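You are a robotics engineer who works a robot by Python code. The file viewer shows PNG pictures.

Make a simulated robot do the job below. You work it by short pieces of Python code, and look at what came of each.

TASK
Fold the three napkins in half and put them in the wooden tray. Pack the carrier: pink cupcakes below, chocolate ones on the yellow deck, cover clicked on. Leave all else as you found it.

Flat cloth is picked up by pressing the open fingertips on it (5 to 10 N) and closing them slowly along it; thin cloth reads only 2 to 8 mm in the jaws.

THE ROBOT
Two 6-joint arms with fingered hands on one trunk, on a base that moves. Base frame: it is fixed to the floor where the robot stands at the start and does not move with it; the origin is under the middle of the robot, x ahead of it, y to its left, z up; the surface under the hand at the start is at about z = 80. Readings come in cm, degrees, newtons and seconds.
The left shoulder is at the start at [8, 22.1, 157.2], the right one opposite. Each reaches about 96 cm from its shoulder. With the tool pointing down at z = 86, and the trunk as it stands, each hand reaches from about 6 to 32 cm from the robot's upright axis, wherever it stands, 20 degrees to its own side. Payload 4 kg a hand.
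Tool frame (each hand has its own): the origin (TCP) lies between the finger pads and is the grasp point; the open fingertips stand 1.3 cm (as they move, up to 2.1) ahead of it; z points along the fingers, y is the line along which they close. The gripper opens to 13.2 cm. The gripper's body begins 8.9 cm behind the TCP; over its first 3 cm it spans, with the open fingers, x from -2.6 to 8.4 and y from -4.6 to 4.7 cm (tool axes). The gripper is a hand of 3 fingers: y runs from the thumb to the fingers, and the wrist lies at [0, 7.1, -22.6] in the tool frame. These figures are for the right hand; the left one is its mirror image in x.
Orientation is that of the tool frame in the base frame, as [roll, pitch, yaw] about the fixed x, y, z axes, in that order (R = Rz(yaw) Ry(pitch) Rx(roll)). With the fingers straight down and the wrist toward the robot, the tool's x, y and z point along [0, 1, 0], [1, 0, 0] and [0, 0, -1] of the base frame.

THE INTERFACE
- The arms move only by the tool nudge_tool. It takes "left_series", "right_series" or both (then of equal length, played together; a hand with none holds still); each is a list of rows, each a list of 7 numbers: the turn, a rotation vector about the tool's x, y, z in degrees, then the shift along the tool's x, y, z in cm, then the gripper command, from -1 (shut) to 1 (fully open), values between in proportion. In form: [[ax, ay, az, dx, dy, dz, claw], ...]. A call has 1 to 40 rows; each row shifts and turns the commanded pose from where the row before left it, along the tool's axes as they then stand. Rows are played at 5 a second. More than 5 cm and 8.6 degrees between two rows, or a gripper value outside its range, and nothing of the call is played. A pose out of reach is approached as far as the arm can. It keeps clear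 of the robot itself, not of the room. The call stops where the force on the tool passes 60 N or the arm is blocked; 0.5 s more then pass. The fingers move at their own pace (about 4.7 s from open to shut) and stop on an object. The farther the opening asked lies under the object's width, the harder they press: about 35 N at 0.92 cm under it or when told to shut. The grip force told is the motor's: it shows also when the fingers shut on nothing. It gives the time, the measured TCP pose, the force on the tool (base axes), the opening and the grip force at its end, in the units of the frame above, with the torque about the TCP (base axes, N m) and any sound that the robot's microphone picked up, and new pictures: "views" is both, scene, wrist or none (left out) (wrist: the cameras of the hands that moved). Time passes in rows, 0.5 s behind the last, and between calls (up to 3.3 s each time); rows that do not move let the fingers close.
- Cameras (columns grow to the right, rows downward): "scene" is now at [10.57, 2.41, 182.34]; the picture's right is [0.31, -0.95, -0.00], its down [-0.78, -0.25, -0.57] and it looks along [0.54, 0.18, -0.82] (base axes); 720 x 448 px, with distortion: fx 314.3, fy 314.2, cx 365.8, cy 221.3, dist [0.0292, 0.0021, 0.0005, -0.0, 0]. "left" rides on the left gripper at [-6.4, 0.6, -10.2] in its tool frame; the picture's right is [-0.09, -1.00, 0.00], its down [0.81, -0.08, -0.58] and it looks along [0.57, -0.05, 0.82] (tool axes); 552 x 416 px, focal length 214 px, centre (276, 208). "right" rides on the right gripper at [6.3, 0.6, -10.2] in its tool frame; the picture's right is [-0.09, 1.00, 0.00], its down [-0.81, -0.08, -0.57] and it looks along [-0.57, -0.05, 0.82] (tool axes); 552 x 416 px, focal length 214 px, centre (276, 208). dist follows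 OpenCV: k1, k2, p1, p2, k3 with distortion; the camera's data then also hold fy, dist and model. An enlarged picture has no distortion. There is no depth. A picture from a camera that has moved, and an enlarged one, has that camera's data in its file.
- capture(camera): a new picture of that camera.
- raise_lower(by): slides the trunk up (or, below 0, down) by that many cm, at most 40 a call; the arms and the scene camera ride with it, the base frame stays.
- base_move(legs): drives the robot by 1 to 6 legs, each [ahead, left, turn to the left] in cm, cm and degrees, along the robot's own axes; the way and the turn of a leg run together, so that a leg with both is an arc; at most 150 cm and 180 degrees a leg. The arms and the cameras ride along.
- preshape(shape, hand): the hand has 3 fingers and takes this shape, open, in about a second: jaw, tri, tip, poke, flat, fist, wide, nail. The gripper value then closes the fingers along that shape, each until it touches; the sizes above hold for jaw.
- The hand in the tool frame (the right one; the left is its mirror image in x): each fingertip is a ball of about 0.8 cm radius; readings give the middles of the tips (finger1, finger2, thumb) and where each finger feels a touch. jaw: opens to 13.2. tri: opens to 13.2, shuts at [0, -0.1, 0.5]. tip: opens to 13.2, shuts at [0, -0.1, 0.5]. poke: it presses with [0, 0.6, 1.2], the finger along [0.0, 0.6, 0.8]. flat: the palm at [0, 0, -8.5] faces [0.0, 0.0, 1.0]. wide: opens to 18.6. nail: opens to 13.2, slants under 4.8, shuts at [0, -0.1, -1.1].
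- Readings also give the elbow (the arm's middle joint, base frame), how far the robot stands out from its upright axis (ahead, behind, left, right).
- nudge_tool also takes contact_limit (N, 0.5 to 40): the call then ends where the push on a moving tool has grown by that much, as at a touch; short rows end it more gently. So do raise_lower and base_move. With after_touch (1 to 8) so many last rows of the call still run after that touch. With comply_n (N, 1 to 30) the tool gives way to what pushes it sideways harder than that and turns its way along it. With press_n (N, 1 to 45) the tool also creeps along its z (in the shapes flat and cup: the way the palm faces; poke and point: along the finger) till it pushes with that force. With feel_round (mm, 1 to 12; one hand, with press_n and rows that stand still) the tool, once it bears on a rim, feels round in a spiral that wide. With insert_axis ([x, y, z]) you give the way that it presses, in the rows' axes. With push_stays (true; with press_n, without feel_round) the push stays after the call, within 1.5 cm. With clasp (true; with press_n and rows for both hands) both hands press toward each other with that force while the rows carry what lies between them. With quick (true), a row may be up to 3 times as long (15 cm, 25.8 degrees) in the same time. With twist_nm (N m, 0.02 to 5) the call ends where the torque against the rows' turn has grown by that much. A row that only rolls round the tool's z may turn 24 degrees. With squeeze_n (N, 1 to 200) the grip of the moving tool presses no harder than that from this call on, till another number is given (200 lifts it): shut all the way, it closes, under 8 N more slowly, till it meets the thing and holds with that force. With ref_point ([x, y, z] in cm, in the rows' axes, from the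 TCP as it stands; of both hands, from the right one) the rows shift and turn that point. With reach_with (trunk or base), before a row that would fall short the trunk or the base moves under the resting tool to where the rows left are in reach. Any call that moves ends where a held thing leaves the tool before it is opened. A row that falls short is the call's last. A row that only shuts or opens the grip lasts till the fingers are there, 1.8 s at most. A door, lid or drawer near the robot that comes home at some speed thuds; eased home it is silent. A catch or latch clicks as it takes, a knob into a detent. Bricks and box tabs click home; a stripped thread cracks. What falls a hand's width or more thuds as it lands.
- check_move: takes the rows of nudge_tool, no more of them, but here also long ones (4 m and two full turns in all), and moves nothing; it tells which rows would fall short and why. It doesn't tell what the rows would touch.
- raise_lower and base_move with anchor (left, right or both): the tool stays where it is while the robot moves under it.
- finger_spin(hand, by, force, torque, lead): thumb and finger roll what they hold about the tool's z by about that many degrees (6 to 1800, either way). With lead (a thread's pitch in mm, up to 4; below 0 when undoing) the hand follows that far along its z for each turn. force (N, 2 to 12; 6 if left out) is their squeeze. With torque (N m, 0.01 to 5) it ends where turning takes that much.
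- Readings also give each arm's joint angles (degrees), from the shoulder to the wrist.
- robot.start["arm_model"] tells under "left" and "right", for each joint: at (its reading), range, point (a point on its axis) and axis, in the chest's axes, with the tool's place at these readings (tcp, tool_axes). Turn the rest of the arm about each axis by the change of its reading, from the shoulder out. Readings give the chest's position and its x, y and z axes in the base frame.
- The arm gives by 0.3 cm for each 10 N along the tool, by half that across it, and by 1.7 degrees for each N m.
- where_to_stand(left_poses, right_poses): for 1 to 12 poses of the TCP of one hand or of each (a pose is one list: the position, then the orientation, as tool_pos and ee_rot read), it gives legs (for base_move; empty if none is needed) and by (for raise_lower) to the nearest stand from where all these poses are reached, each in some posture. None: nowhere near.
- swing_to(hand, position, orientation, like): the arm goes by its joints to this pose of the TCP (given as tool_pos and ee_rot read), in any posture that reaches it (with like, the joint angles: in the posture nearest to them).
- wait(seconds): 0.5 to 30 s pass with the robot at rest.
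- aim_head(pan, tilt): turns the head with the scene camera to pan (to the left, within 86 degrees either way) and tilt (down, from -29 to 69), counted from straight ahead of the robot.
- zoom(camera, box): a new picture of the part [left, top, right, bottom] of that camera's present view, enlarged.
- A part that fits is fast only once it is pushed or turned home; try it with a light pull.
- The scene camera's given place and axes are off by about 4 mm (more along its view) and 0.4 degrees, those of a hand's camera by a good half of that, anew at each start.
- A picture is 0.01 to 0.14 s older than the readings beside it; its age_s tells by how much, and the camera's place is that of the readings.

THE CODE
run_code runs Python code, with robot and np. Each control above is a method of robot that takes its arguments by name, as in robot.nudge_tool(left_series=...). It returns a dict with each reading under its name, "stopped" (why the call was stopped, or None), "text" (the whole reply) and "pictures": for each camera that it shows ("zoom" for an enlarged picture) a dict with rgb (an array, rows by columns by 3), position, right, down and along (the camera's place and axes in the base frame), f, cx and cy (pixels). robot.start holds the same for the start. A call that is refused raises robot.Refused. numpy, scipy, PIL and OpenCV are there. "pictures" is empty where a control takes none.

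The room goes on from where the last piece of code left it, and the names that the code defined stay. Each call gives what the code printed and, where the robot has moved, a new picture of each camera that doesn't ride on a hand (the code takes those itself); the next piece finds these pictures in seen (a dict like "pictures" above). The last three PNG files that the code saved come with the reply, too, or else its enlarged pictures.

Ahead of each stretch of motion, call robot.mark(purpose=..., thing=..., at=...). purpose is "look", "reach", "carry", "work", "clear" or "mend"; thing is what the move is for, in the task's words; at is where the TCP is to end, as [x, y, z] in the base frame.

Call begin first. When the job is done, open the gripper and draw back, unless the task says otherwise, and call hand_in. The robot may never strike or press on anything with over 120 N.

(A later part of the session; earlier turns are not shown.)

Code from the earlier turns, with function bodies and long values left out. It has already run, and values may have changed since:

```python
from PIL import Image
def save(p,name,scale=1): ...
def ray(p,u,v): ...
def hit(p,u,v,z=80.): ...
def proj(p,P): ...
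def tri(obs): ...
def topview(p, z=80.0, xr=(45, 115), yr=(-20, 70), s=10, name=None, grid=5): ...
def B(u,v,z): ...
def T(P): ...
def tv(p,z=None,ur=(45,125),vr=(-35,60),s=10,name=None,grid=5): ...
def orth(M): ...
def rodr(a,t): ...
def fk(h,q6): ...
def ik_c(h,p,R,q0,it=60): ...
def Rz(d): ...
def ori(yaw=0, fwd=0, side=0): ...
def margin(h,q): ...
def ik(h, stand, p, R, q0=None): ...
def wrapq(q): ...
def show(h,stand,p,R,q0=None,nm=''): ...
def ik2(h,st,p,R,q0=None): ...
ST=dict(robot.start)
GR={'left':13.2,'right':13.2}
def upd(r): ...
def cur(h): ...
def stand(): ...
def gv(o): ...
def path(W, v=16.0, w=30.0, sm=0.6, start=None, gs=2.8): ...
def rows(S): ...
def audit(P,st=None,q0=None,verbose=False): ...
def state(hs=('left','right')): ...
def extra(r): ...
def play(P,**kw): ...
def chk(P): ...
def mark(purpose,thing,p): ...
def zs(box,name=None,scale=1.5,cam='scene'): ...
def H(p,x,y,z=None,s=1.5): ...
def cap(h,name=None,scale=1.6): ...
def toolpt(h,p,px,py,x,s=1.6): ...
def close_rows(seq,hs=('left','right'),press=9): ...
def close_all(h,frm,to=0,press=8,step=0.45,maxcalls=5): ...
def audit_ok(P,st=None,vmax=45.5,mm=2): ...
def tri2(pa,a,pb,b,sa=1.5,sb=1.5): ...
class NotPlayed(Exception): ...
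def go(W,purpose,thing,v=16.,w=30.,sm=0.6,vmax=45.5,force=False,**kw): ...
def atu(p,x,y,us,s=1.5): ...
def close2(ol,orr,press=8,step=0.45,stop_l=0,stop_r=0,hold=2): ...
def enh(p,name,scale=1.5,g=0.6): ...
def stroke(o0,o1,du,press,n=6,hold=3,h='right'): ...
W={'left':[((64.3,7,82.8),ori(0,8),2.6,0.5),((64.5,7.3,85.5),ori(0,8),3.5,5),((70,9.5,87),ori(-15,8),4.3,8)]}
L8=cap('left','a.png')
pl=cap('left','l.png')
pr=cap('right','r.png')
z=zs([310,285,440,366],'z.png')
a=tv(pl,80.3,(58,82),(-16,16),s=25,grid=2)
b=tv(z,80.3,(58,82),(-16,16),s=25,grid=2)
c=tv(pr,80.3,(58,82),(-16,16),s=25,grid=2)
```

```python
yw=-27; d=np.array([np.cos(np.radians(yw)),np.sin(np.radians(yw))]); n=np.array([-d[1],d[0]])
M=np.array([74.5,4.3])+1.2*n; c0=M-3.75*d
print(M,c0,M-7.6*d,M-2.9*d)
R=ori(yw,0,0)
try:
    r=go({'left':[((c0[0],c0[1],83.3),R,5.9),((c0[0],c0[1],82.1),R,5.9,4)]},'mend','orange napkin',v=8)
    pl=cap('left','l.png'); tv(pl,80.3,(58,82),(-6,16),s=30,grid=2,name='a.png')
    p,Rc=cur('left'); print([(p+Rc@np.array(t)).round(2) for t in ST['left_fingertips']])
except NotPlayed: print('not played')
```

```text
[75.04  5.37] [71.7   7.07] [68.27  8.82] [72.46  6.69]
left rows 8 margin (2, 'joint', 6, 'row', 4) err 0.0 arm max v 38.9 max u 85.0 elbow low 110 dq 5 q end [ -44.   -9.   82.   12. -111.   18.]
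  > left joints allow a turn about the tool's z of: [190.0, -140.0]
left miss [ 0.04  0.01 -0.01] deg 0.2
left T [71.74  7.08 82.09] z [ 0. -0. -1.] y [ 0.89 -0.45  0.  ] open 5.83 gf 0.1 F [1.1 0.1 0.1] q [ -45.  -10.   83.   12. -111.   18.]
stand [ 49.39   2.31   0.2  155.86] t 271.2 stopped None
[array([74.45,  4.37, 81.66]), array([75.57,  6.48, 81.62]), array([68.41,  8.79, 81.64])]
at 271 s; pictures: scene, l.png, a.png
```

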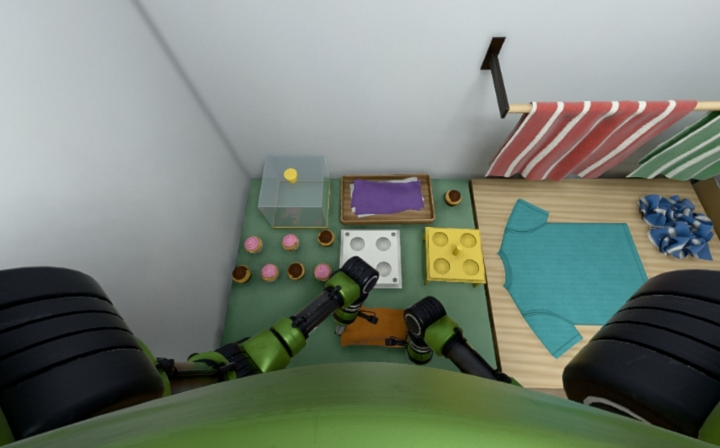

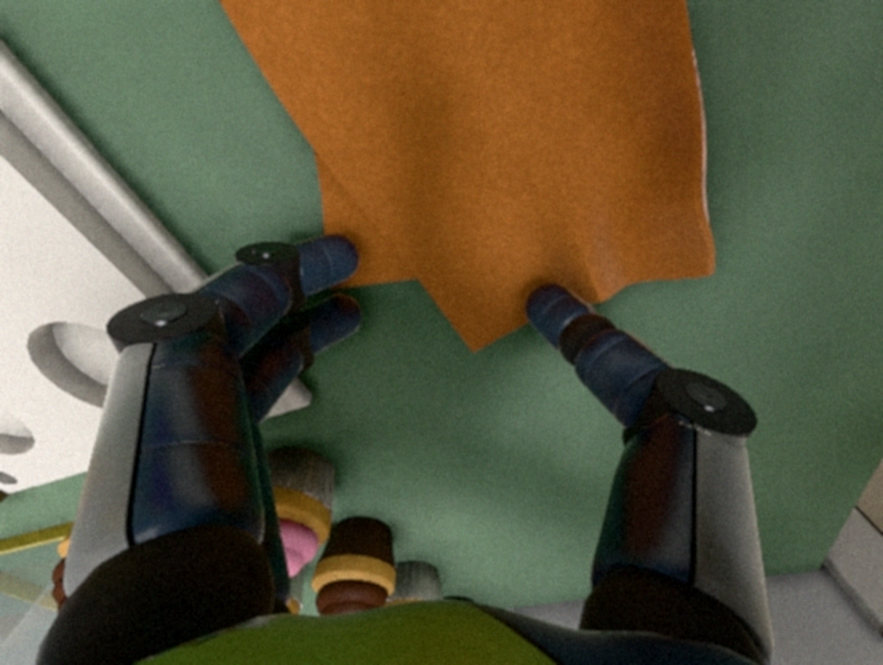

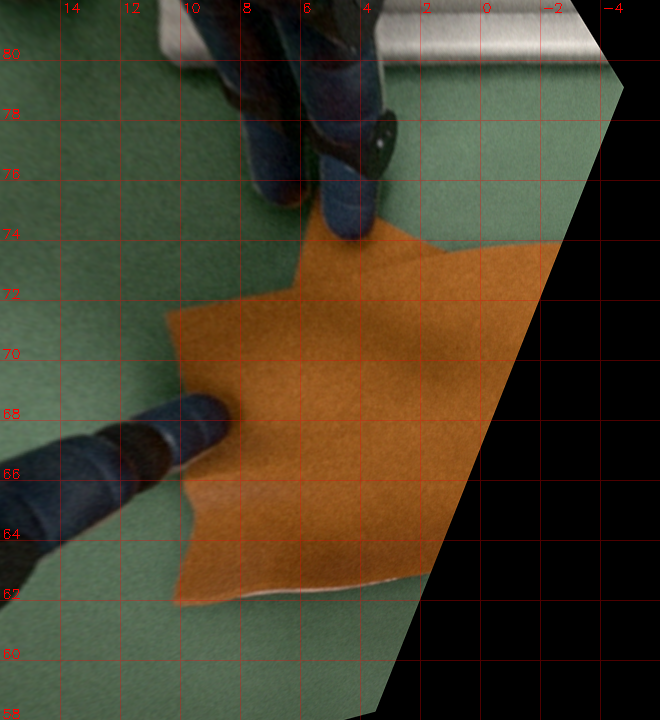

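```python
mark('mend','orange napkin',(73.8,6.0,81.5))
r=stroke(5.9,1.25,2.35,8,n=9,hold=3,h='left')
print(r['text'][:300])
pl=cap('left','l.png'); tv(pl,80.3,(58,82),(-6,16),s=30,grid=2,name='a.png')
```

```text
> left_touch: [-, [0.97, 0.47, 1.14], -]
  > left joints allow a turn about the tool's z of: [190.0, -150.0]
left T [73.83  5.99 81.22] z [ 0.01  0.   -1.  ] y [ 0.89 -0.45  0.  ] open 0.95 gf 5.9 F [0.2 0.7 7.2] q [ -44.   -6.   77.   11. -110.   17.]
stand [ 49.36   2.3    0.2  155.87] t 274.5 stopped None
[[-1.24, 0.61, 0.28], [1.2, 0.74, 0.32], [0.04, -0.44, -0.12]]
time: 274.5
left_tool_pos: [68.32, 28.63, 81.22]
left_ee_rot: [179.8, -0.2, 81.1]
left_force: [0.0, 0.7, 7.2]
left_ft_torque: [0.03, 0.08, -0.01]
left_opening: 0.95
left_gripper_force: 5.9
left_shape: jaw
left_fingertips: [[-1.24, 0.61, 0.28], [1.2, 0.74, 0.32], [0.04, -0.44, -0.12]]
left_touch: [-,
at 274 s; pictures: scene, l.png, a.png
```

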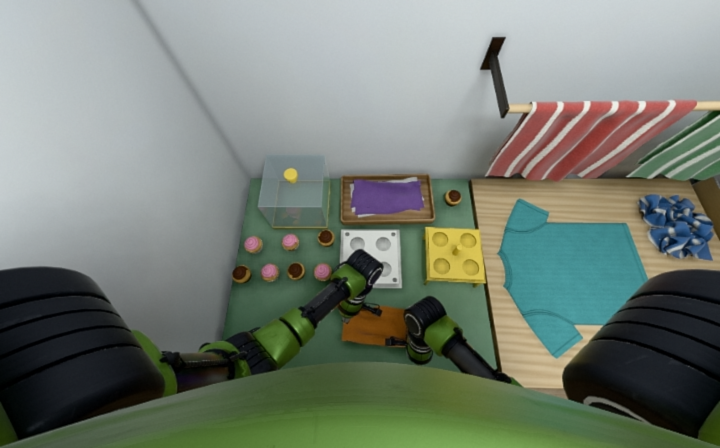

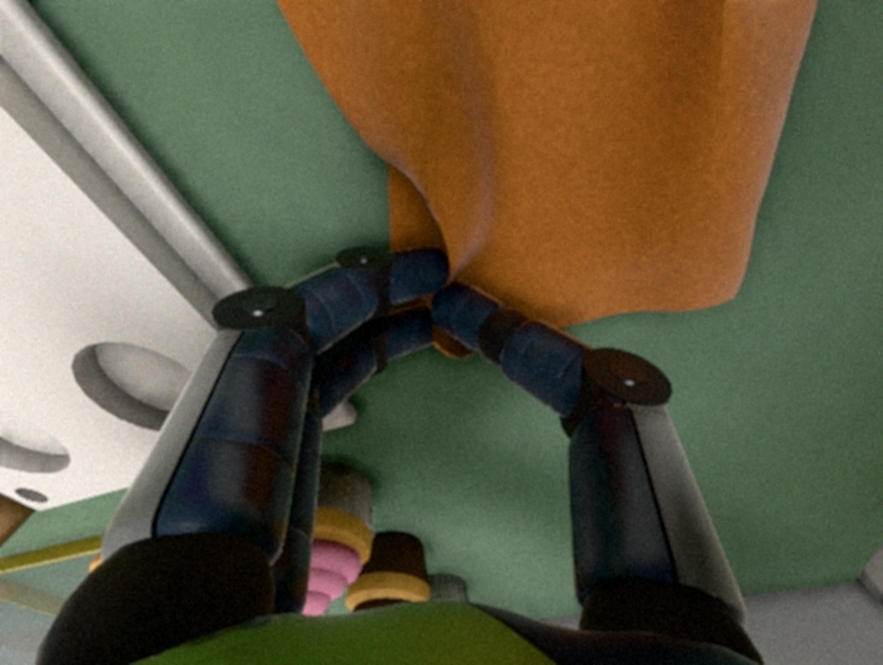

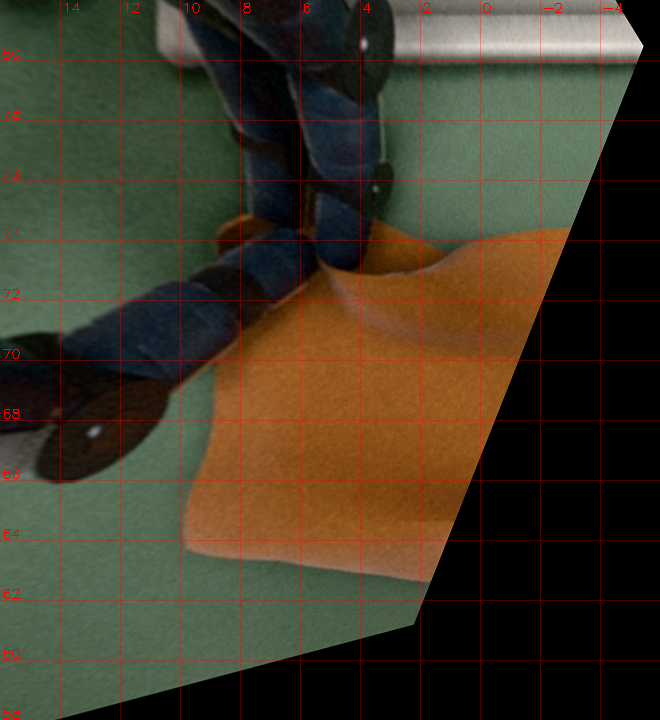

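```python
p,R=cur('left')
try:
    r=go({'left':[((p[0]+0.5,p[1]-0.2,82.6),R,1.25,3),((p[0]+0.7,p[1]-0.3,83.2),R,2.6,1.2),((p[0]+0.3,p[1],86),ori(-20,4),3.0,6),((67.5,8.2,86.5),ori(-5,7),3.0,10)]},'clear','orange napkin',v=8)
    pl=cap('left','l.png'); tv(pl,80.3,(58,82),(-6,16),s=30,grid=2,name='a.png')
    z=zs([310,285,440,366],'z.png')
except NotPlayed: print('not played')
```

```text
left rows 15 margin (1, 'joint', 6, 'row', 9) err 0.0 arm max v 40.2 max u 87.6 elbow low 110 dq 5 q end [ -49.  -22.  101.   22. -104.   44.]
not played
at 274 s; pictures: scene
```

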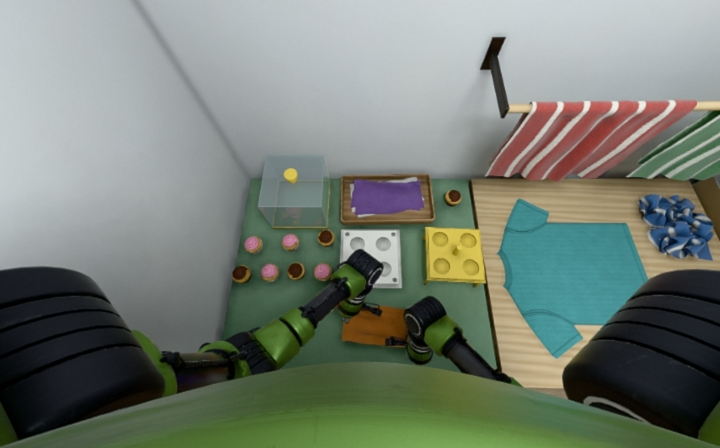

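```python
p,R=cur('left')
try:
    r=go({'left':[((p[0]+0.5,p[1]-0.2,82.6),ori(-27,2),1.25,3),((p[0]+0.7,p[1]-0.3,83.2),ori(-27,4),2.6,1.2),((p[0]+0.3,p[1],86),ori(-22,8),3.0,6),((68.5,8.4,86.5),ori(-8,8),3.0,10)]},'clear','orange napkin',v=8)
    pl=cap('left','l.png'); tv(pl,80.3,(58,82),(-6,16),s=30,grid=2,name='a.png')
    z=zs([310,285,440,366],'z.png')
except NotPlayed: print('not played')
```

```text
left rows 14 margin (4, 'joint', 6, 'row', 9) err 0.0 arm max v 39.8 max u 87.0 elbow low 110 dq 5 q end [ -48.  -21.  101.   20. -105.   41.]
  > left joints allow a turn about the tool's z of: [50.0, -110.0]
left miss [-0.03  0.06 -0.21] deg 0.4
left T [68.47  8.46 86.29] z [ 0.14 -0.   -0.99] y [ 0.98 -0.15  0.14] open 2.92 gf 0.0 F [ 0.5 -0.2 -0.2] q [ -49.  -22.  101.   20. -104.   42.]
stand [ 49.36   2.33   0.2  155.86] t 277.8 stopped None
at 278 s; pictures: scene, l.png, a.png, z.png
```

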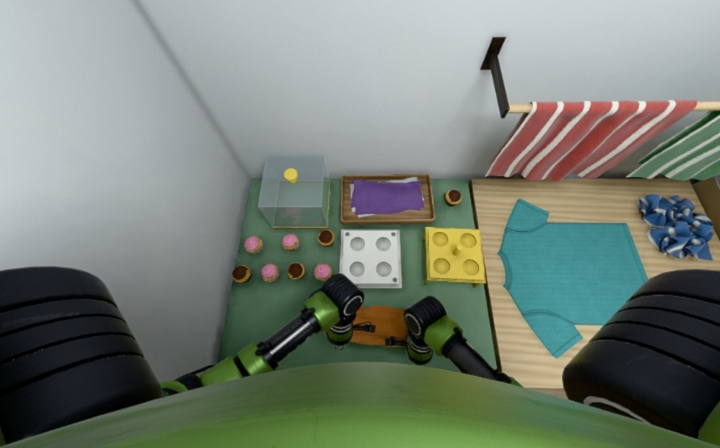

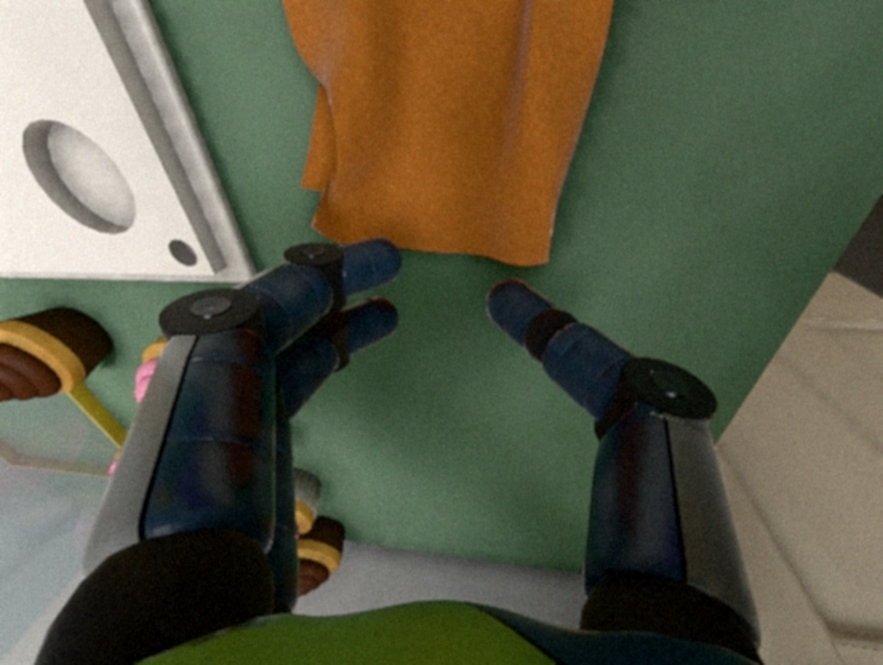

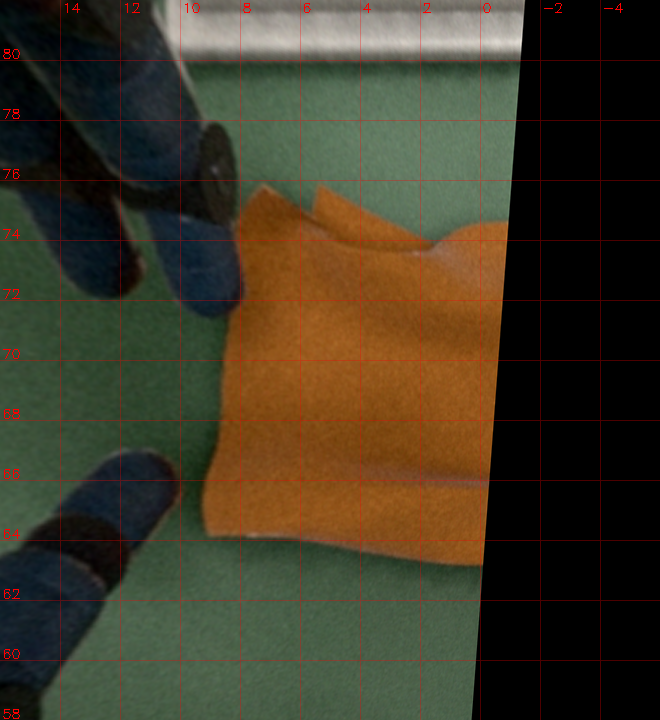

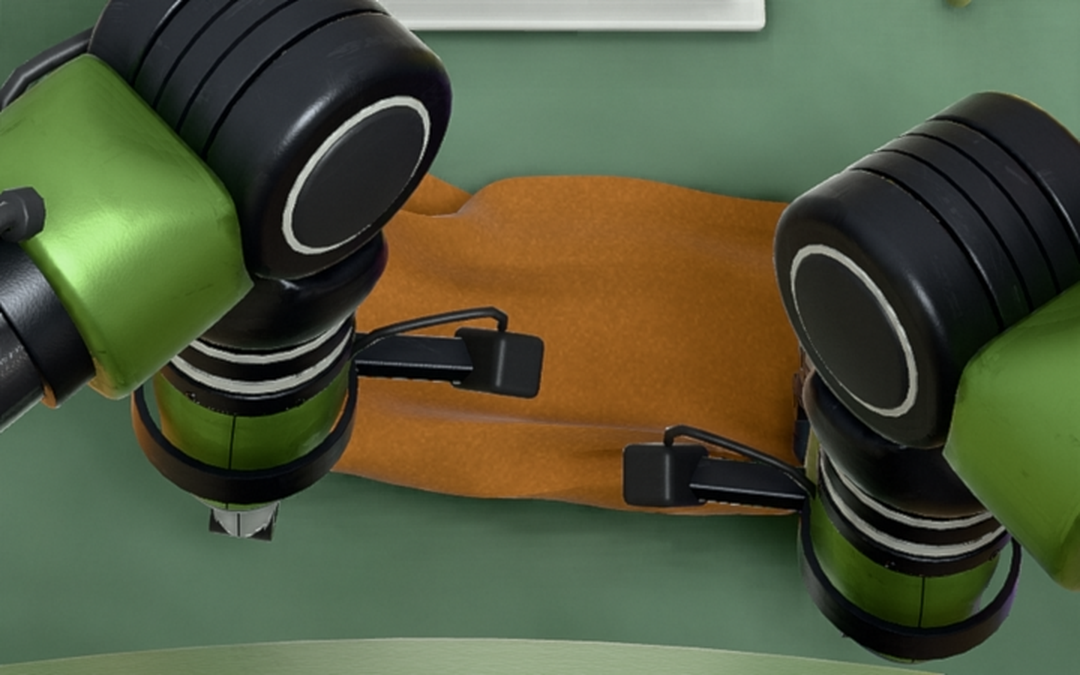

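```python
R=ori(0,4)
try:
    r=go({'left':[((65.2,7.1,83.6),R,3.0),((65.2,7.1,81.9),R,3.0,4)]},'reach','orange napkin',v=9)
    pl=cap('left','l0.png')
    rr=[[0,0,0,0,0,0,gv(3.0)]]*2+[[0,0,0,0,0.2,0,gv(3.0-0.45*(i+1))] for i in range(4)]+[[0,0,0,0,0.1,0,-1]]*2+[[0,0,0,0,0,0,-1]]*2
    r=upd(robot.nudge_tool(left_series=rr,press_n=5)); extra(r); GR['left']=0; state(['left']); print(ST['left_fingertips'])
    pl=cap('left','l.png'); tv(pl,80.3,(58,82),(-6,16),s=30,grid=2,name='a.png')
except NotPlayed: print('not played')
```

```text
left rows 8 margin (10, 'joint', 6, 'row', 0) err 0.0 arm max v 39.9 max u 79.2 elbow low 111 dq 3 q end [-52. -20.  91.  28. -95.  48.]
  > left joints allow a turn about the tool's z of: [240.0, -90.0]
left miss [ 0.   -0.04  0.  ] deg 0.4
left T [65.2   7.06 81.9 ] z [ 0.07  0.   -1.  ] y [1.   0.01 0.07] open 2.92 gf 0.1 F [ 0.6 -0.2 -0.4] q [-52. -20.  92.  28. -95.  49.]
stand [ 49.37   2.33   0.2  155.86] t 279.6 stopped None
  > left_mean force: [0.75, -0.99, 4.19]
  > right_mean force: [0.34, 0.43, 0.39]
  > left joints allow a turn about the tool's z of: [230.0, -100.0]
left T [66.25  7.07 81.51] z [ 0.07  0.   -1.  ] y [1.   0.01 0.07] open 1.3 gf 34.9 F [ 1.  -1.6  4.8] q [-50. -19.  90.  27. -95.  47.]
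stand [ 49.36   2.3    0.2  155.87] t 282.2 stopped None
[[-1.23, 0.87, 0.14], [1.18, 0.86, 0.4], [0.04, -0.37, -0.28]]
at 282 s; pictures: scene, l0.png, l.png, a.png
```

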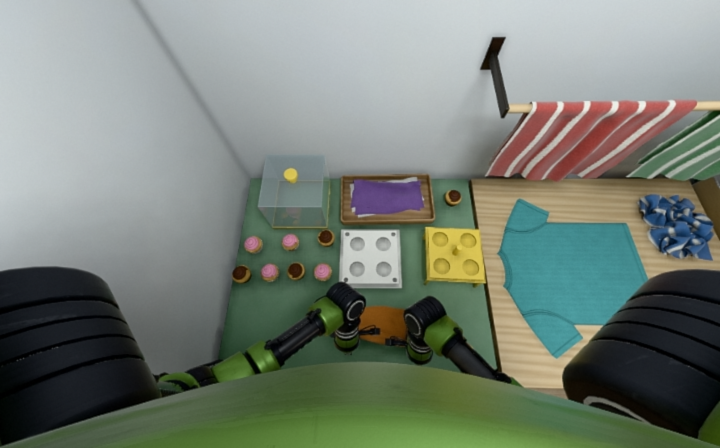

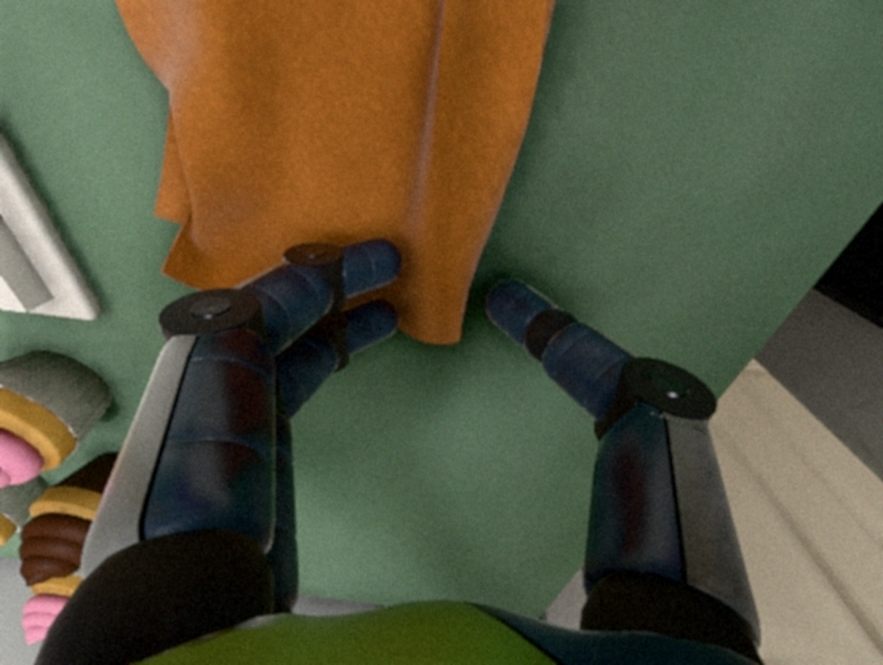

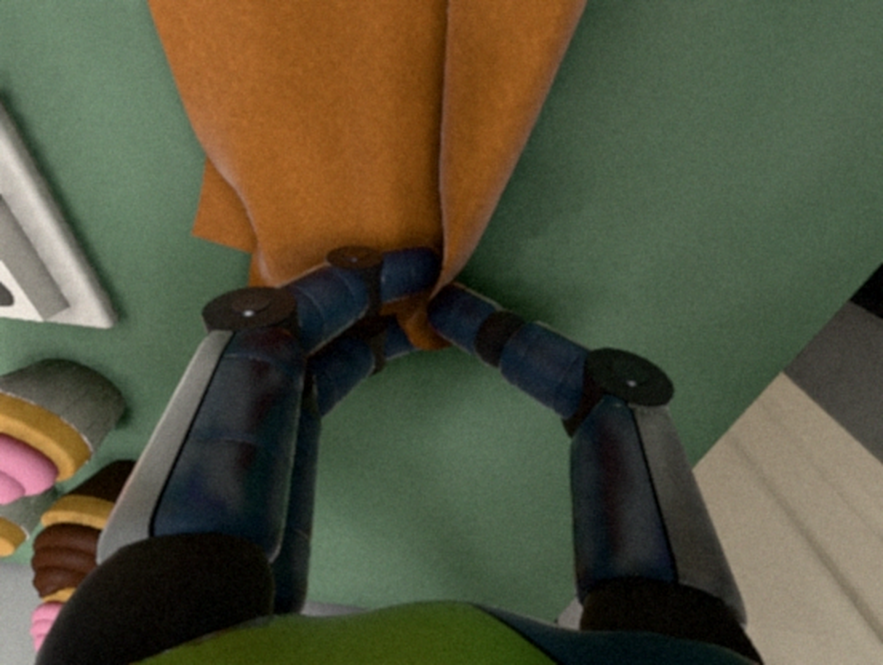

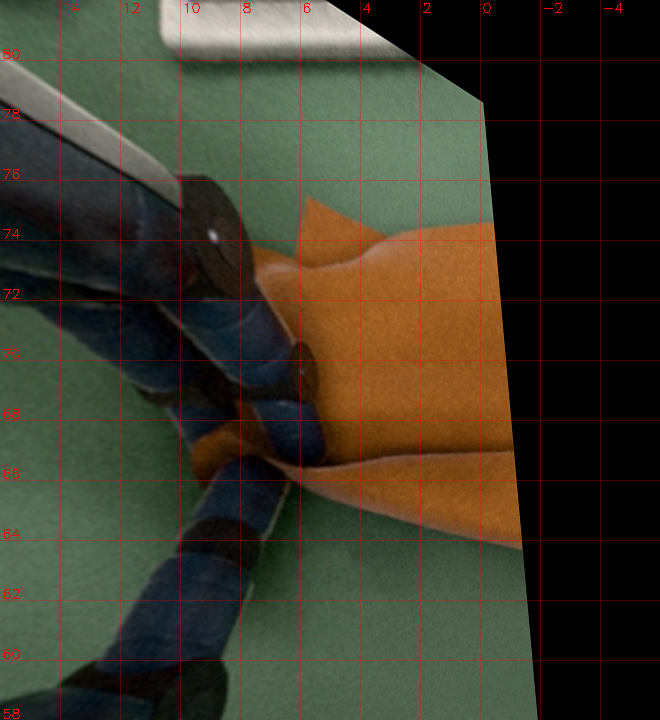

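```python
W={'left':[((67.5,7.0,87),ori(0,9),0,8),((75,6.6,95),ori(0,26),0),((84,6.0,101),ori(0,38),0),((99.5,5.4,103),ori(0,42),0)],
   'right':[((67,-11.15,87),ori(0,9),0,8),((75,-11.55,95),ori(0,26),0),((84,-12.15,101),ori(0,38),0),((99.5,-12.7,103),ori(0,42),0)]}
try:
    r=go(W,'carry','orange napkin',v=12)
    pl=cap('left','l.png'); pr=cap('right','r.png'); z=zs([320,170,440,270],'z.png')
except NotPlayed: print('not played')
```

```text
left rows 23 margin (9, 'joint', 6, 'row', 18) err 0.0 arm max v 41.1 max u 96.7 elbow low 110 dq 4 q end [ -30.    0.  106.   -1. -105.   30.]
right rows 23 margin (10, 'joint', 6, 'row', 21) err 0.0 arm max v -4.1 max u 96.7 elbow low 110 dq 3 q end [ -12.   -6.  113.   -0. -105.   12.]
  > left joints allow a turn about the tool's z of: [200.0, -130.0]
  > right joints allow a turn about the tool's z of: [150.0, -180.0]
left miss [ 0.01  0.11 -0.14] deg 0.5
right miss [ 0.07 -0.   -0.15] deg 0.5
left T [ 99.51   5.51 102.86] z [ 0.67 -0.01 -0.74] y [0.74 0.   0.67] open 1.0 gf 34.3 F [ 0.  -0.9 -0.8] q [ -30.   -1.  107.   -1. -105.   30.]
right T [ 99.57 -12.7  102.85] z [ 0.67  0.01 -0.75] y [ 0.75 -0.01  0.67] open 0.0 gf 35.8 F [ 0.4 -0.6  0.5] q [ -12.   -7.  114.    0. -105.   12.]
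stand [ 49.56   2.33   0.2  155.86] t 288.2 stopped None
at 288 s; pictures: scene, l.png, r.png, z.png
```

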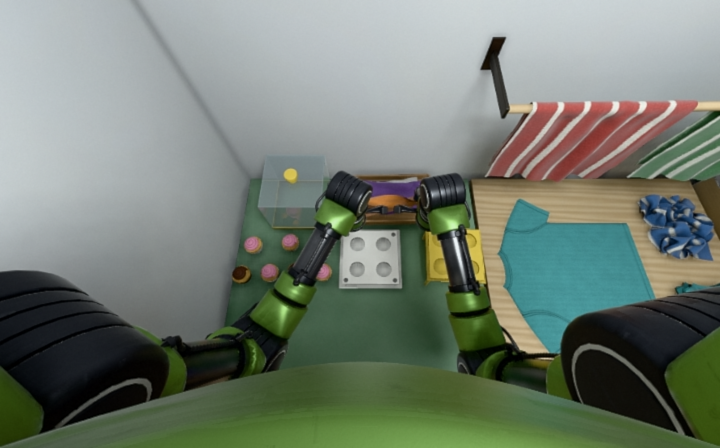

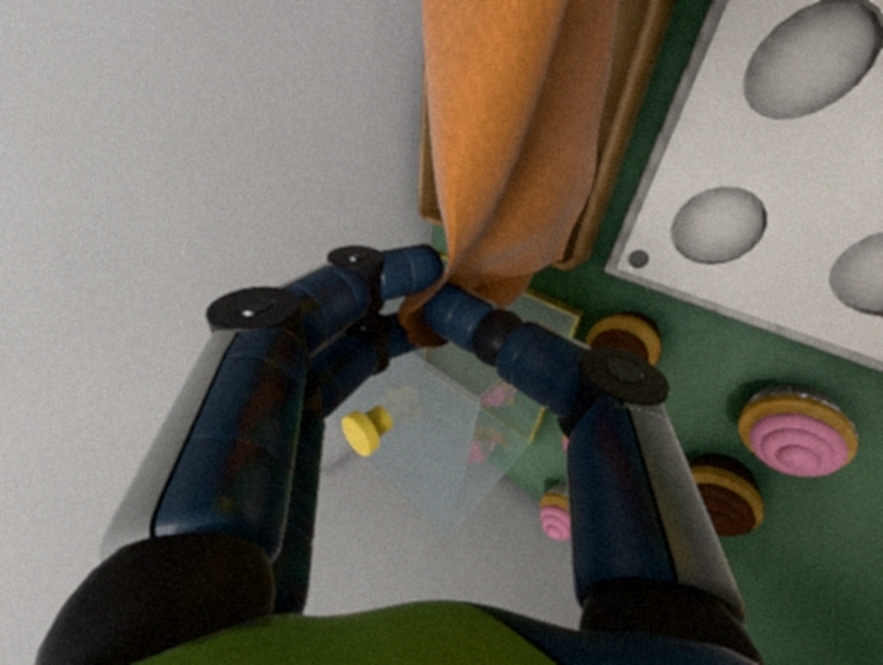

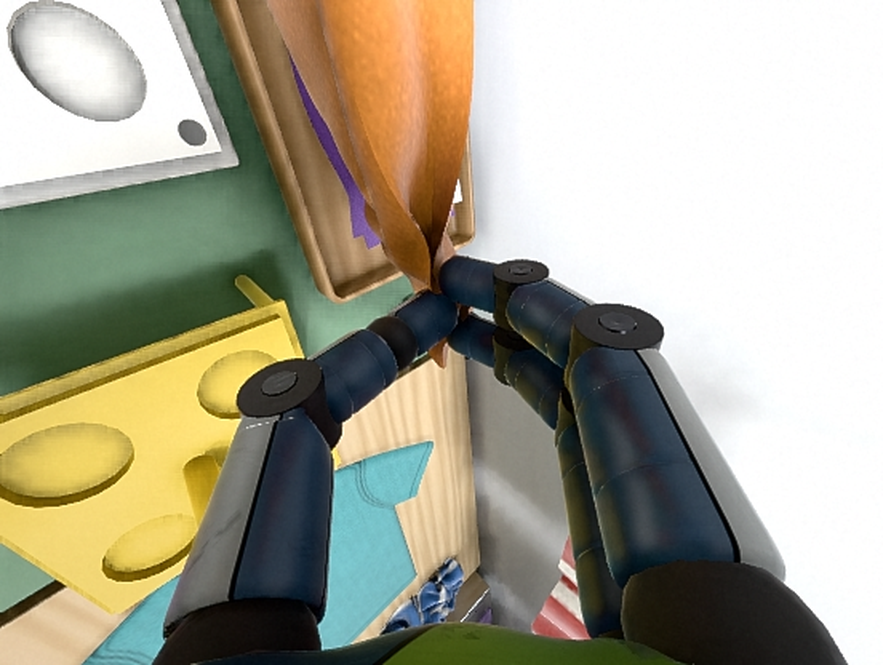

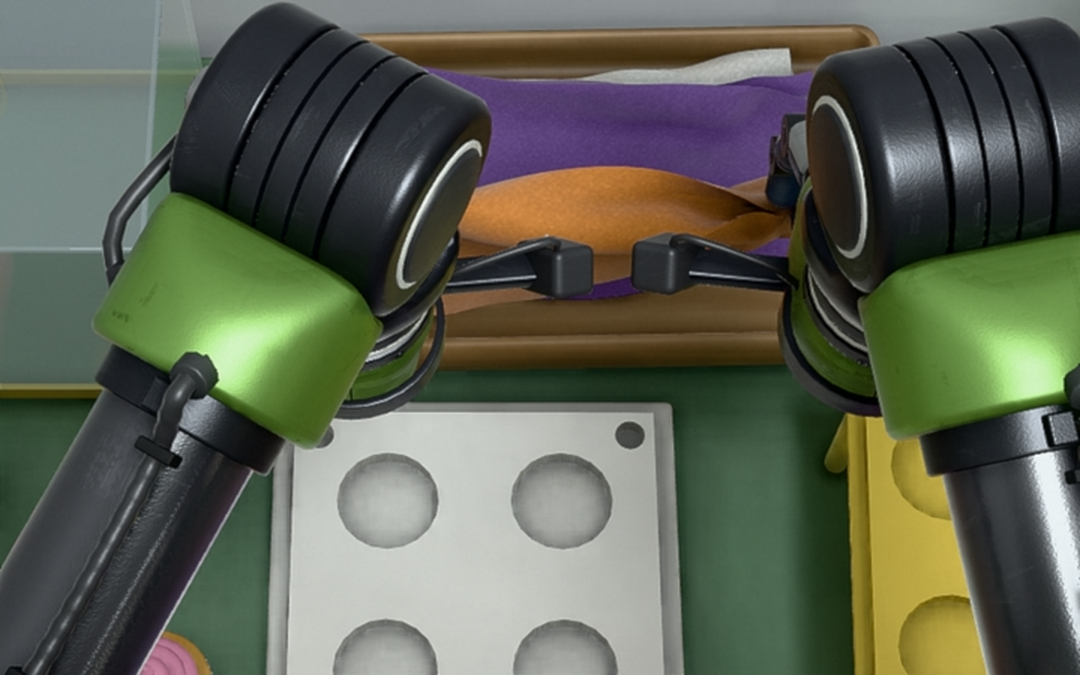

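```python
L3=cap('left'); R3=cap('right'); Z3=z
mark('carry','orange napkin',(99.5,5.4,94))
r=upd(robot.raise_lower(by=-9)); extra(r); state()
L4=cap('left','l.png'); R4=cap('right','r.png'); Z4=zs([320,170,440,270],'z.png')
```

```text
left T [99.52  5.45 94.01] z [ 0.67 -0.01 -0.74] y [0.74 0.   0.67] open 1.0 gf 35.0 F [ 0.2 -0.7  0.1] q [ -30.   -1.  107.   -1. -105.   30.]
right T [ 99.6  -12.74  93.92] z [ 0.67  0.01 -0.75] y [ 0.75 -0.01  0.67] open 0.0 gf 34.8 F [ 0.7 -0.3  0.3] q [ -12.   -7.  114.    0. -105.   12.]
stand [ 49.58   2.32   0.2  146.85] t 289.8 stopped None
at 290 s; pictures: scene, l.png, r.png, z.png
```

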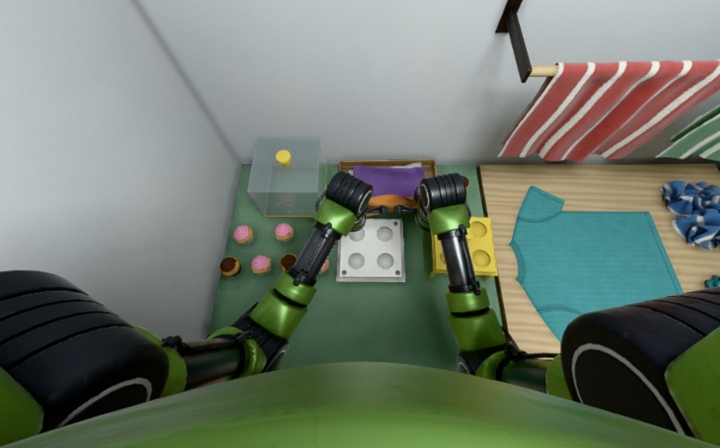

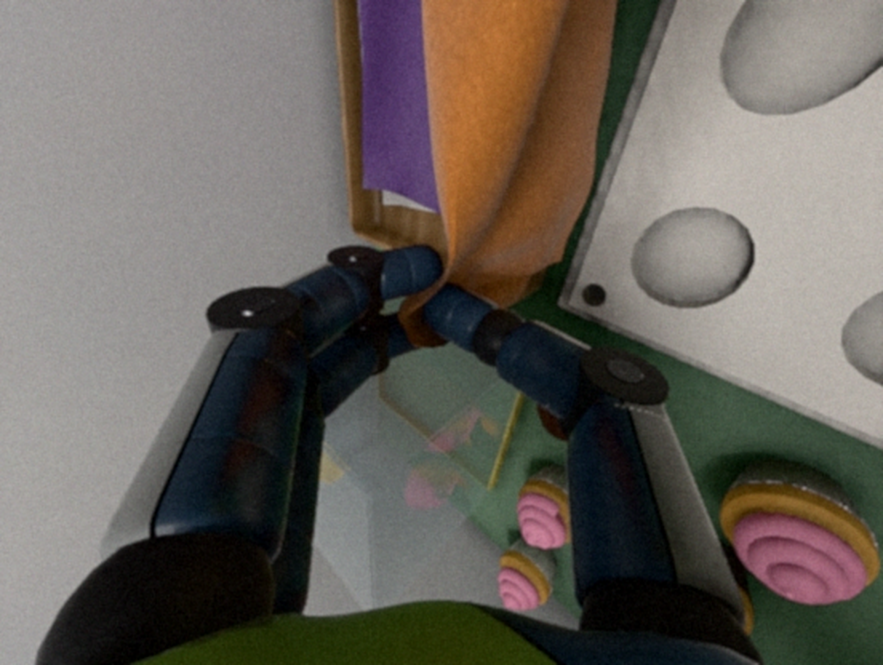

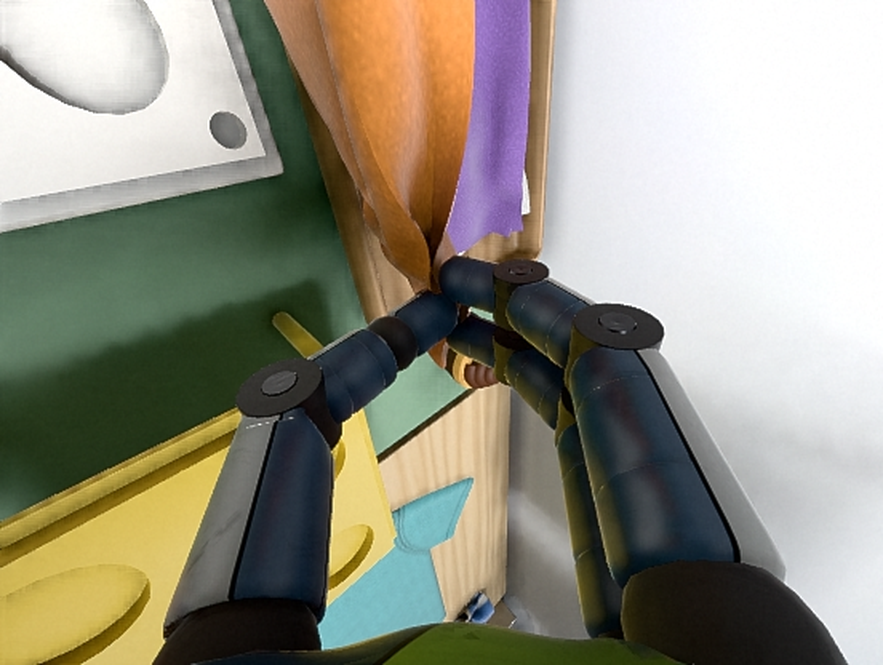

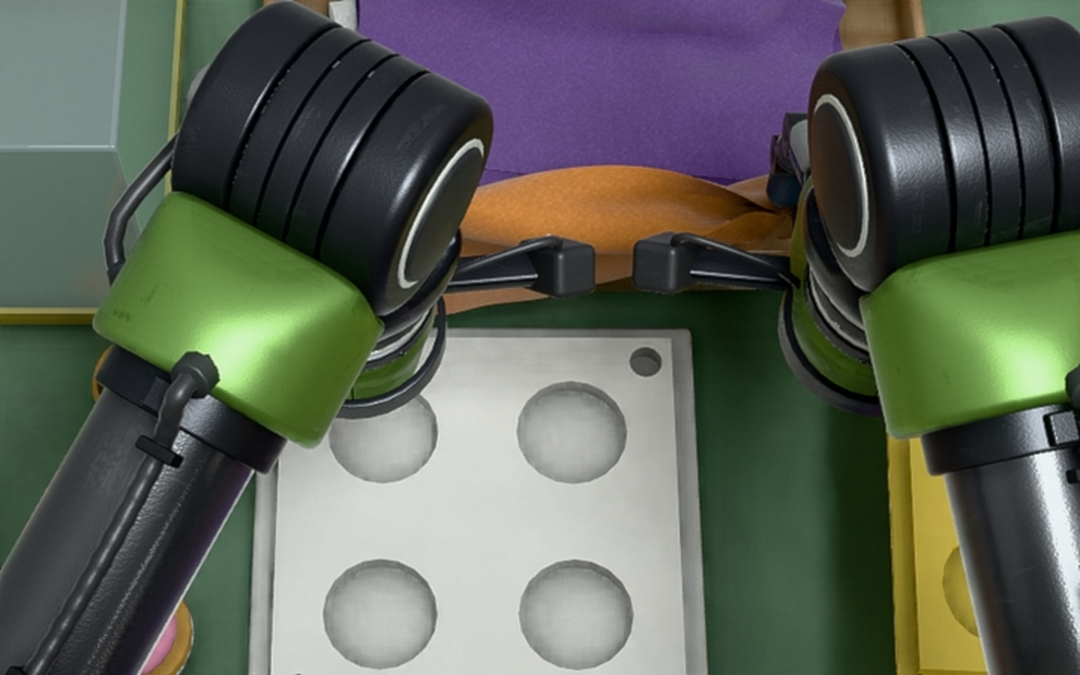

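```python
for px in [(560,262),(595,170),(612,40),(510,305)]:
    print(px)
    for zz in (88,86,85,84,83,82):
        P=hit(L4,px[0]/1.6,px[1]/1.6,zz); print('  ',T(P).round(1),(proj(Z4,P)*1.5).round(0))
for px in [(270,5),(300,70),(330,130)]:
    print(px)
    for zz in (90,88,86,85,84,83):
        P=hit(R4,px[0]/1.6,px[1]/1.6,zz); print('  ',T(P).round(1),(proj(Z4,P)*1.5).round(0))
zl=zs([250,0,420,230],'zl.png',cam='left'); zr=zs([150,0,320,230],'zr.png',cam='right')
```

```text
(560, 262)
   [98.1  4.6 88. ] [393. 286.]
   [98.8  5.3 86. ] [377. 291.]
   [99.2  5.7 85. ] [369. 294.]
   [99.5  6.1 84. ] [361. 296.]
   [99.9  6.5 83. ] [354. 298.]
   [100.3   6.9  82. ] [346. 300.]
(595, 170)
   [97.9  0.9 88. ] [478. 291.]
   [98.6  1.1 86. ] [472. 297.]
   [98.9  1.2 85. ] [469. 299.]
   [99.3  1.4 84. ] [466. 302.]
   [99.6  1.5 83. ] [463. 304.]
   [99.9  1.6 82. ] [460. 307.]
(612, 40)
   [98.6 -2.8 88. ] [562. 276.]
   [99.4 -3.  86. ] [565. 279.]
   [99.8 -3.2 85. ] [567. 281.]
   [100.2  -3.3  84. ] [569. 282.]
   [100.6  -3.4  83. ] [570. 284.]
   [101.   -3.6  82. ] [572. 286.]
(510, 305)
   [99.9  7.5 88. ] [325. 249.]
   [100.9   8.7  86. ] [301. 249.]
   [101.4   9.3  85. ] [290. 249.]
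   [101.9   9.9  84. ] [278. 250.]
   [102.4  10.5  83. ] [267. 250.]
   [102.9  11.1  82. ] [257. 250.]
(270, 5)
   [98.1 -4.1 90. ] [596. 266.]
   [99.  -3.7 88. ] [583. 269.]
   [99.8 -3.3 86. ] [571. 272.]
   [100.2  -3.1  85. ] [565. 273.]
   [100.6  -2.9  84. ] [559. 275.]
   [101.   -2.7  83. ] [554. 276.]
(300, 70)
   [98.5 -5.5 90. ] [628. 258.]
   [99.4 -5.3 88. ] [620. 260.]
   [100.2  -5.1  86. ] [612. 262.]
   [100.7  -5.   85. ] [608. 263.]
   [101.1  -5.   84. ] [605. 264.]
   [101.6  -4.9  83. ] [601. 265.]
(330, 130)
   [99. -7. 90.] [665. 248.]
   [99.9 -7.1 88. ] [662. 249.]
   [100.9  -7.2  86. ] [658. 250.]
   [101.4  -7.3  85. ] [657. 250.]
   [101.8  -7.3  84. ] [656. 250.]
   [102.3  -7.4  83. ] [654. 251.]
at 290 s; pictures: zl.png, zr.png
```

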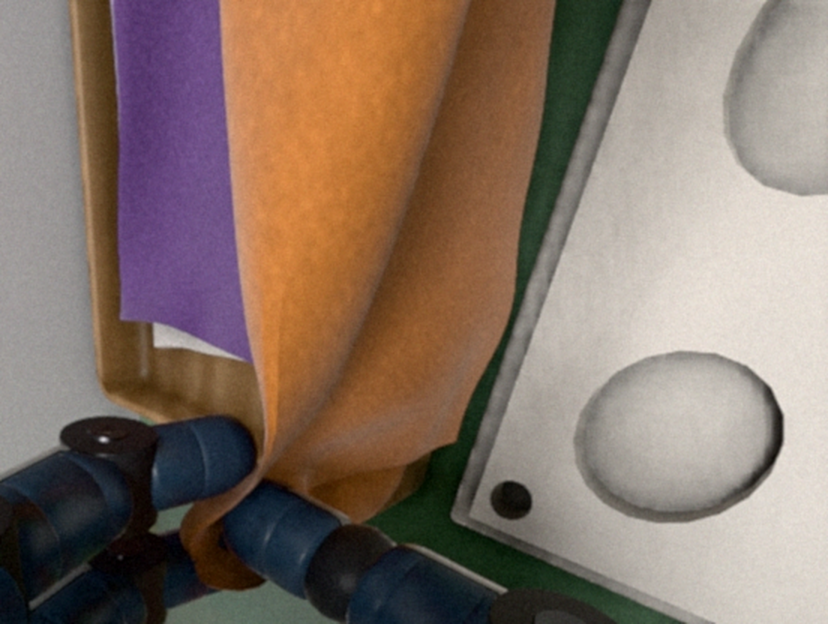

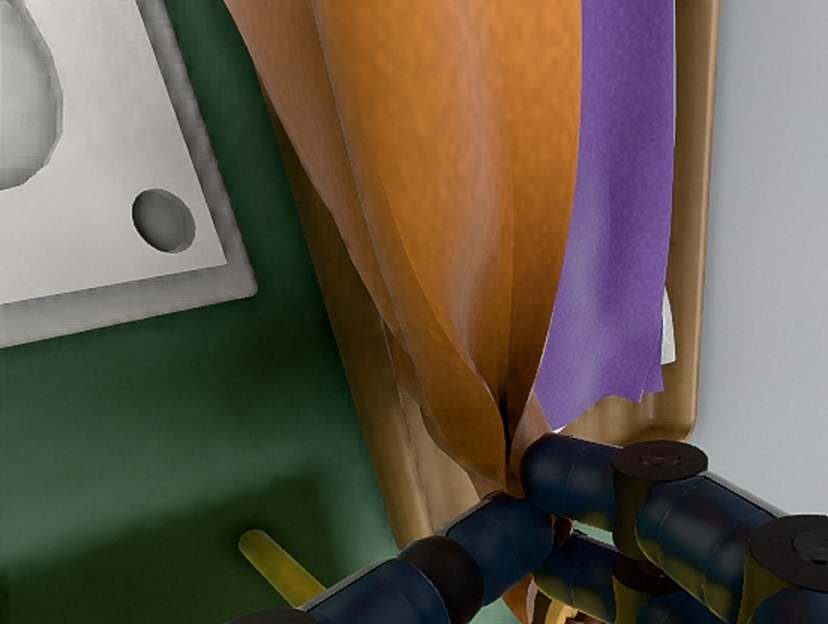

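```python
W={'left':[((103.2,4.4,89.9),ori(0,37),0),((108.5,4,87.4),ori(0,33),0),((112.2,4,85.6),ori(0,30),0),((114.4,4,84.5),ori(0,28),0)],
   'right':[((103,-13.9,89.2),ori(0,37),0),((108.2,-14.4,86.9),ori(0,32),0),((111.9,-14.4,85.4),ori(0,28),0),((114.1,-14.4,84.6),ori(0,26),0)]}
try:
    r=go(W,'carry','orange napkin',v=8)
    pl=cap('left','l.png'); pr=cap('right','r.png'); z=zs([320,130,450,230],'z.png')
except NotPlayed: print('not played')
```

```text
left rows 15 margin (10, 'joint', 6, 'row', 0) err 0.0 arm max v 30.5 max u 117.0 elbow low 101 dq 7 q end [-21.  33.  46.   4. -91.  21.]
right rows 15 margin (10, 'joint', 6, 'row', 1) err 0.0 arm max v -5.9 max u 117.6 elbow low 101 dq 6 q end [ -6.  26.  58.   1. -99.   6.]
  > left joints allow a turn about the tool's z of: [190.0, -140.0]
  > right joints allow a turn about the tool's z of: [160.0, -170.0]
left miss [ 0.06  0.12 -0.14] deg 0.4
right miss [-0.   -0.02  0.01] deg 0.2
left T [114.46   4.12  84.36] z [ 0.47  0.01 -0.88] y [0.88 0.   0.47] open 1.0 gf 35.0 F [ 0.1 -1.   0. ] q [-21.  32.  48.   4. -92.  21.]
right T [114.1  -14.42  84.61] z [ 0.44  0.   -0.9 ] y [0.9  0.   0.44] open 0.0 gf 35.0 F [-0.1  0.1  0.6] q [ -6.  25.  61.   1. -99.   6.]
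stand [ 49.79   2.3    0.2  146.87] t 293.6 stopped None
at 294 s; pictures: scene, l.png, r.png, z.png
```

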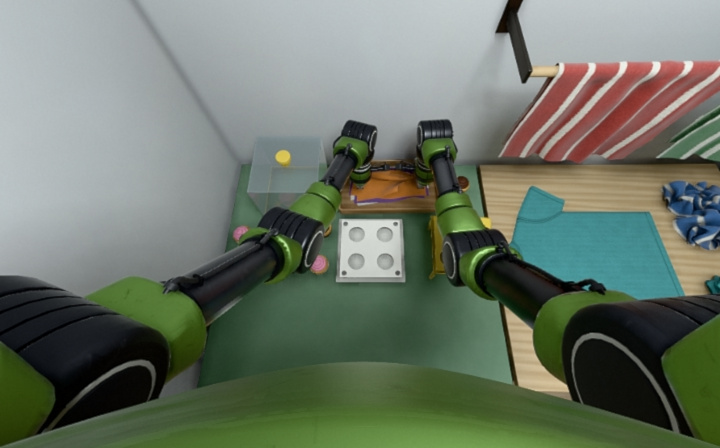

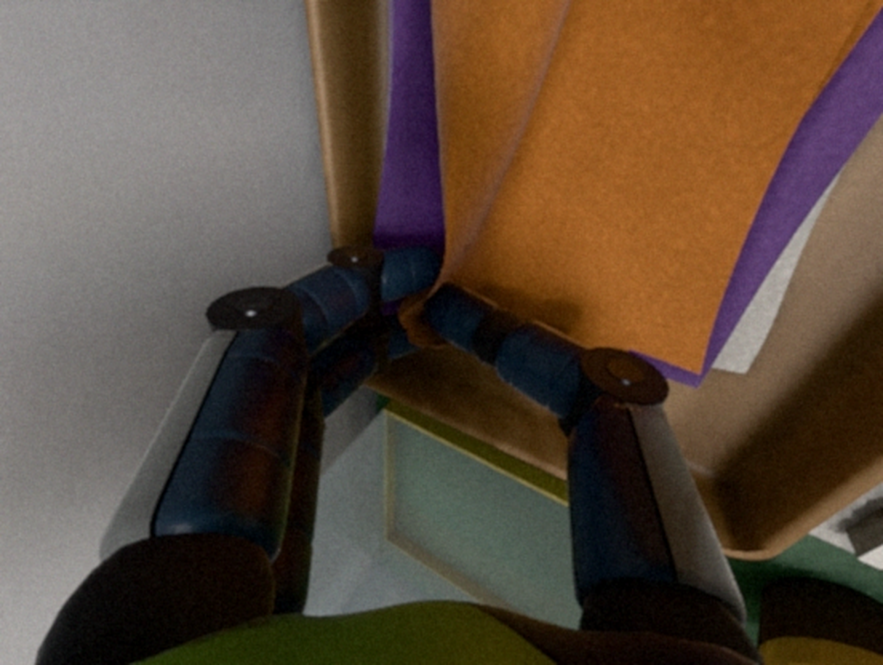

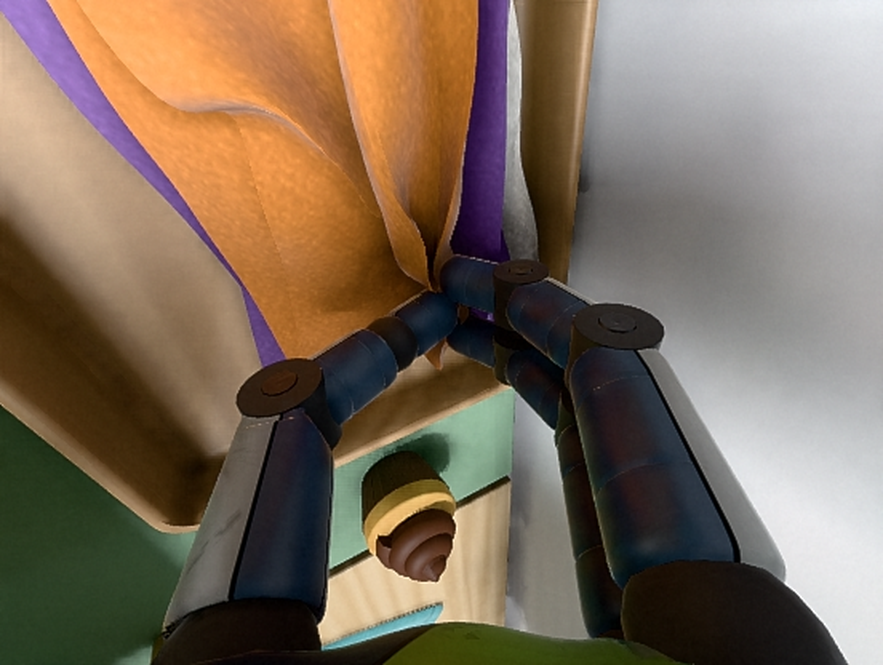

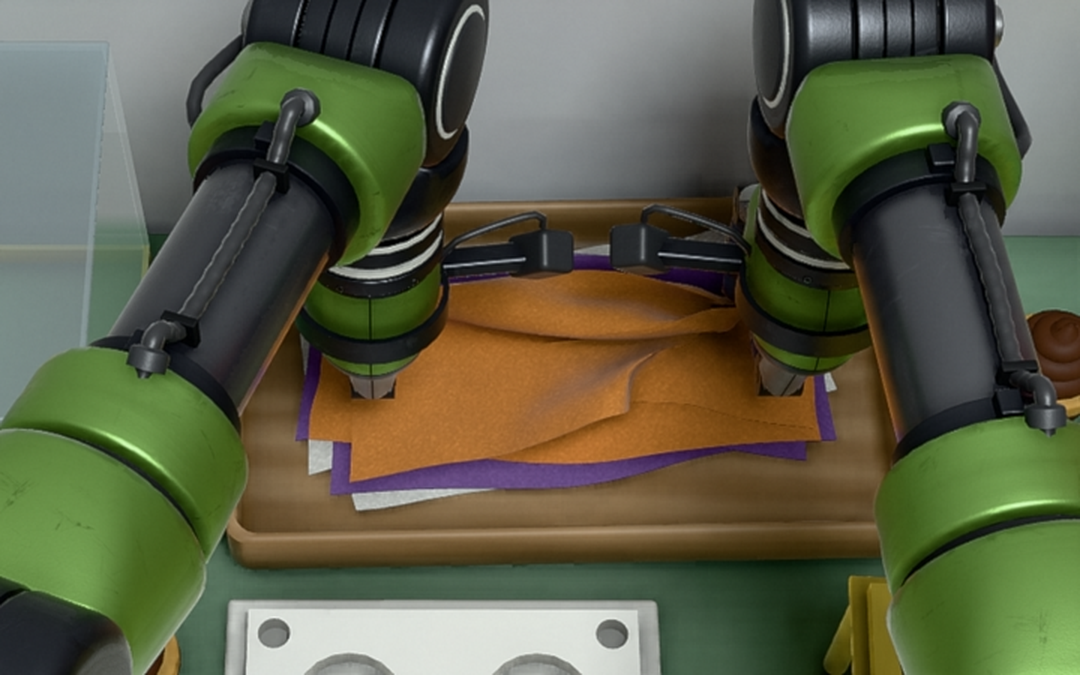

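```python
for q in [(352,481),(310,428),(810,422),(820,440)]: print(H(z,*q,z=81.9).round(1))
z2=zs([345,175,405,215],'z.png'); z3=zs([390,165,450,205],'z2.png')
a=tv(pl,81.9,(102,122),(-20,10),s=25,grid=2); b=tv(pr,81.9,(102,122),(-20,10),s=25,grid=2)
Image.fromarray(np.vstack([a,b])).save('a.png')
R5=pr; L5=pl
```

```text
[105.    5.1  81.9]
[107.9   7.1  81.9]
[108.2 -16.7  81.9]
[107.2 -17.1  81.9]
at 294 s; pictures: z.png, z2.png, a.png
```

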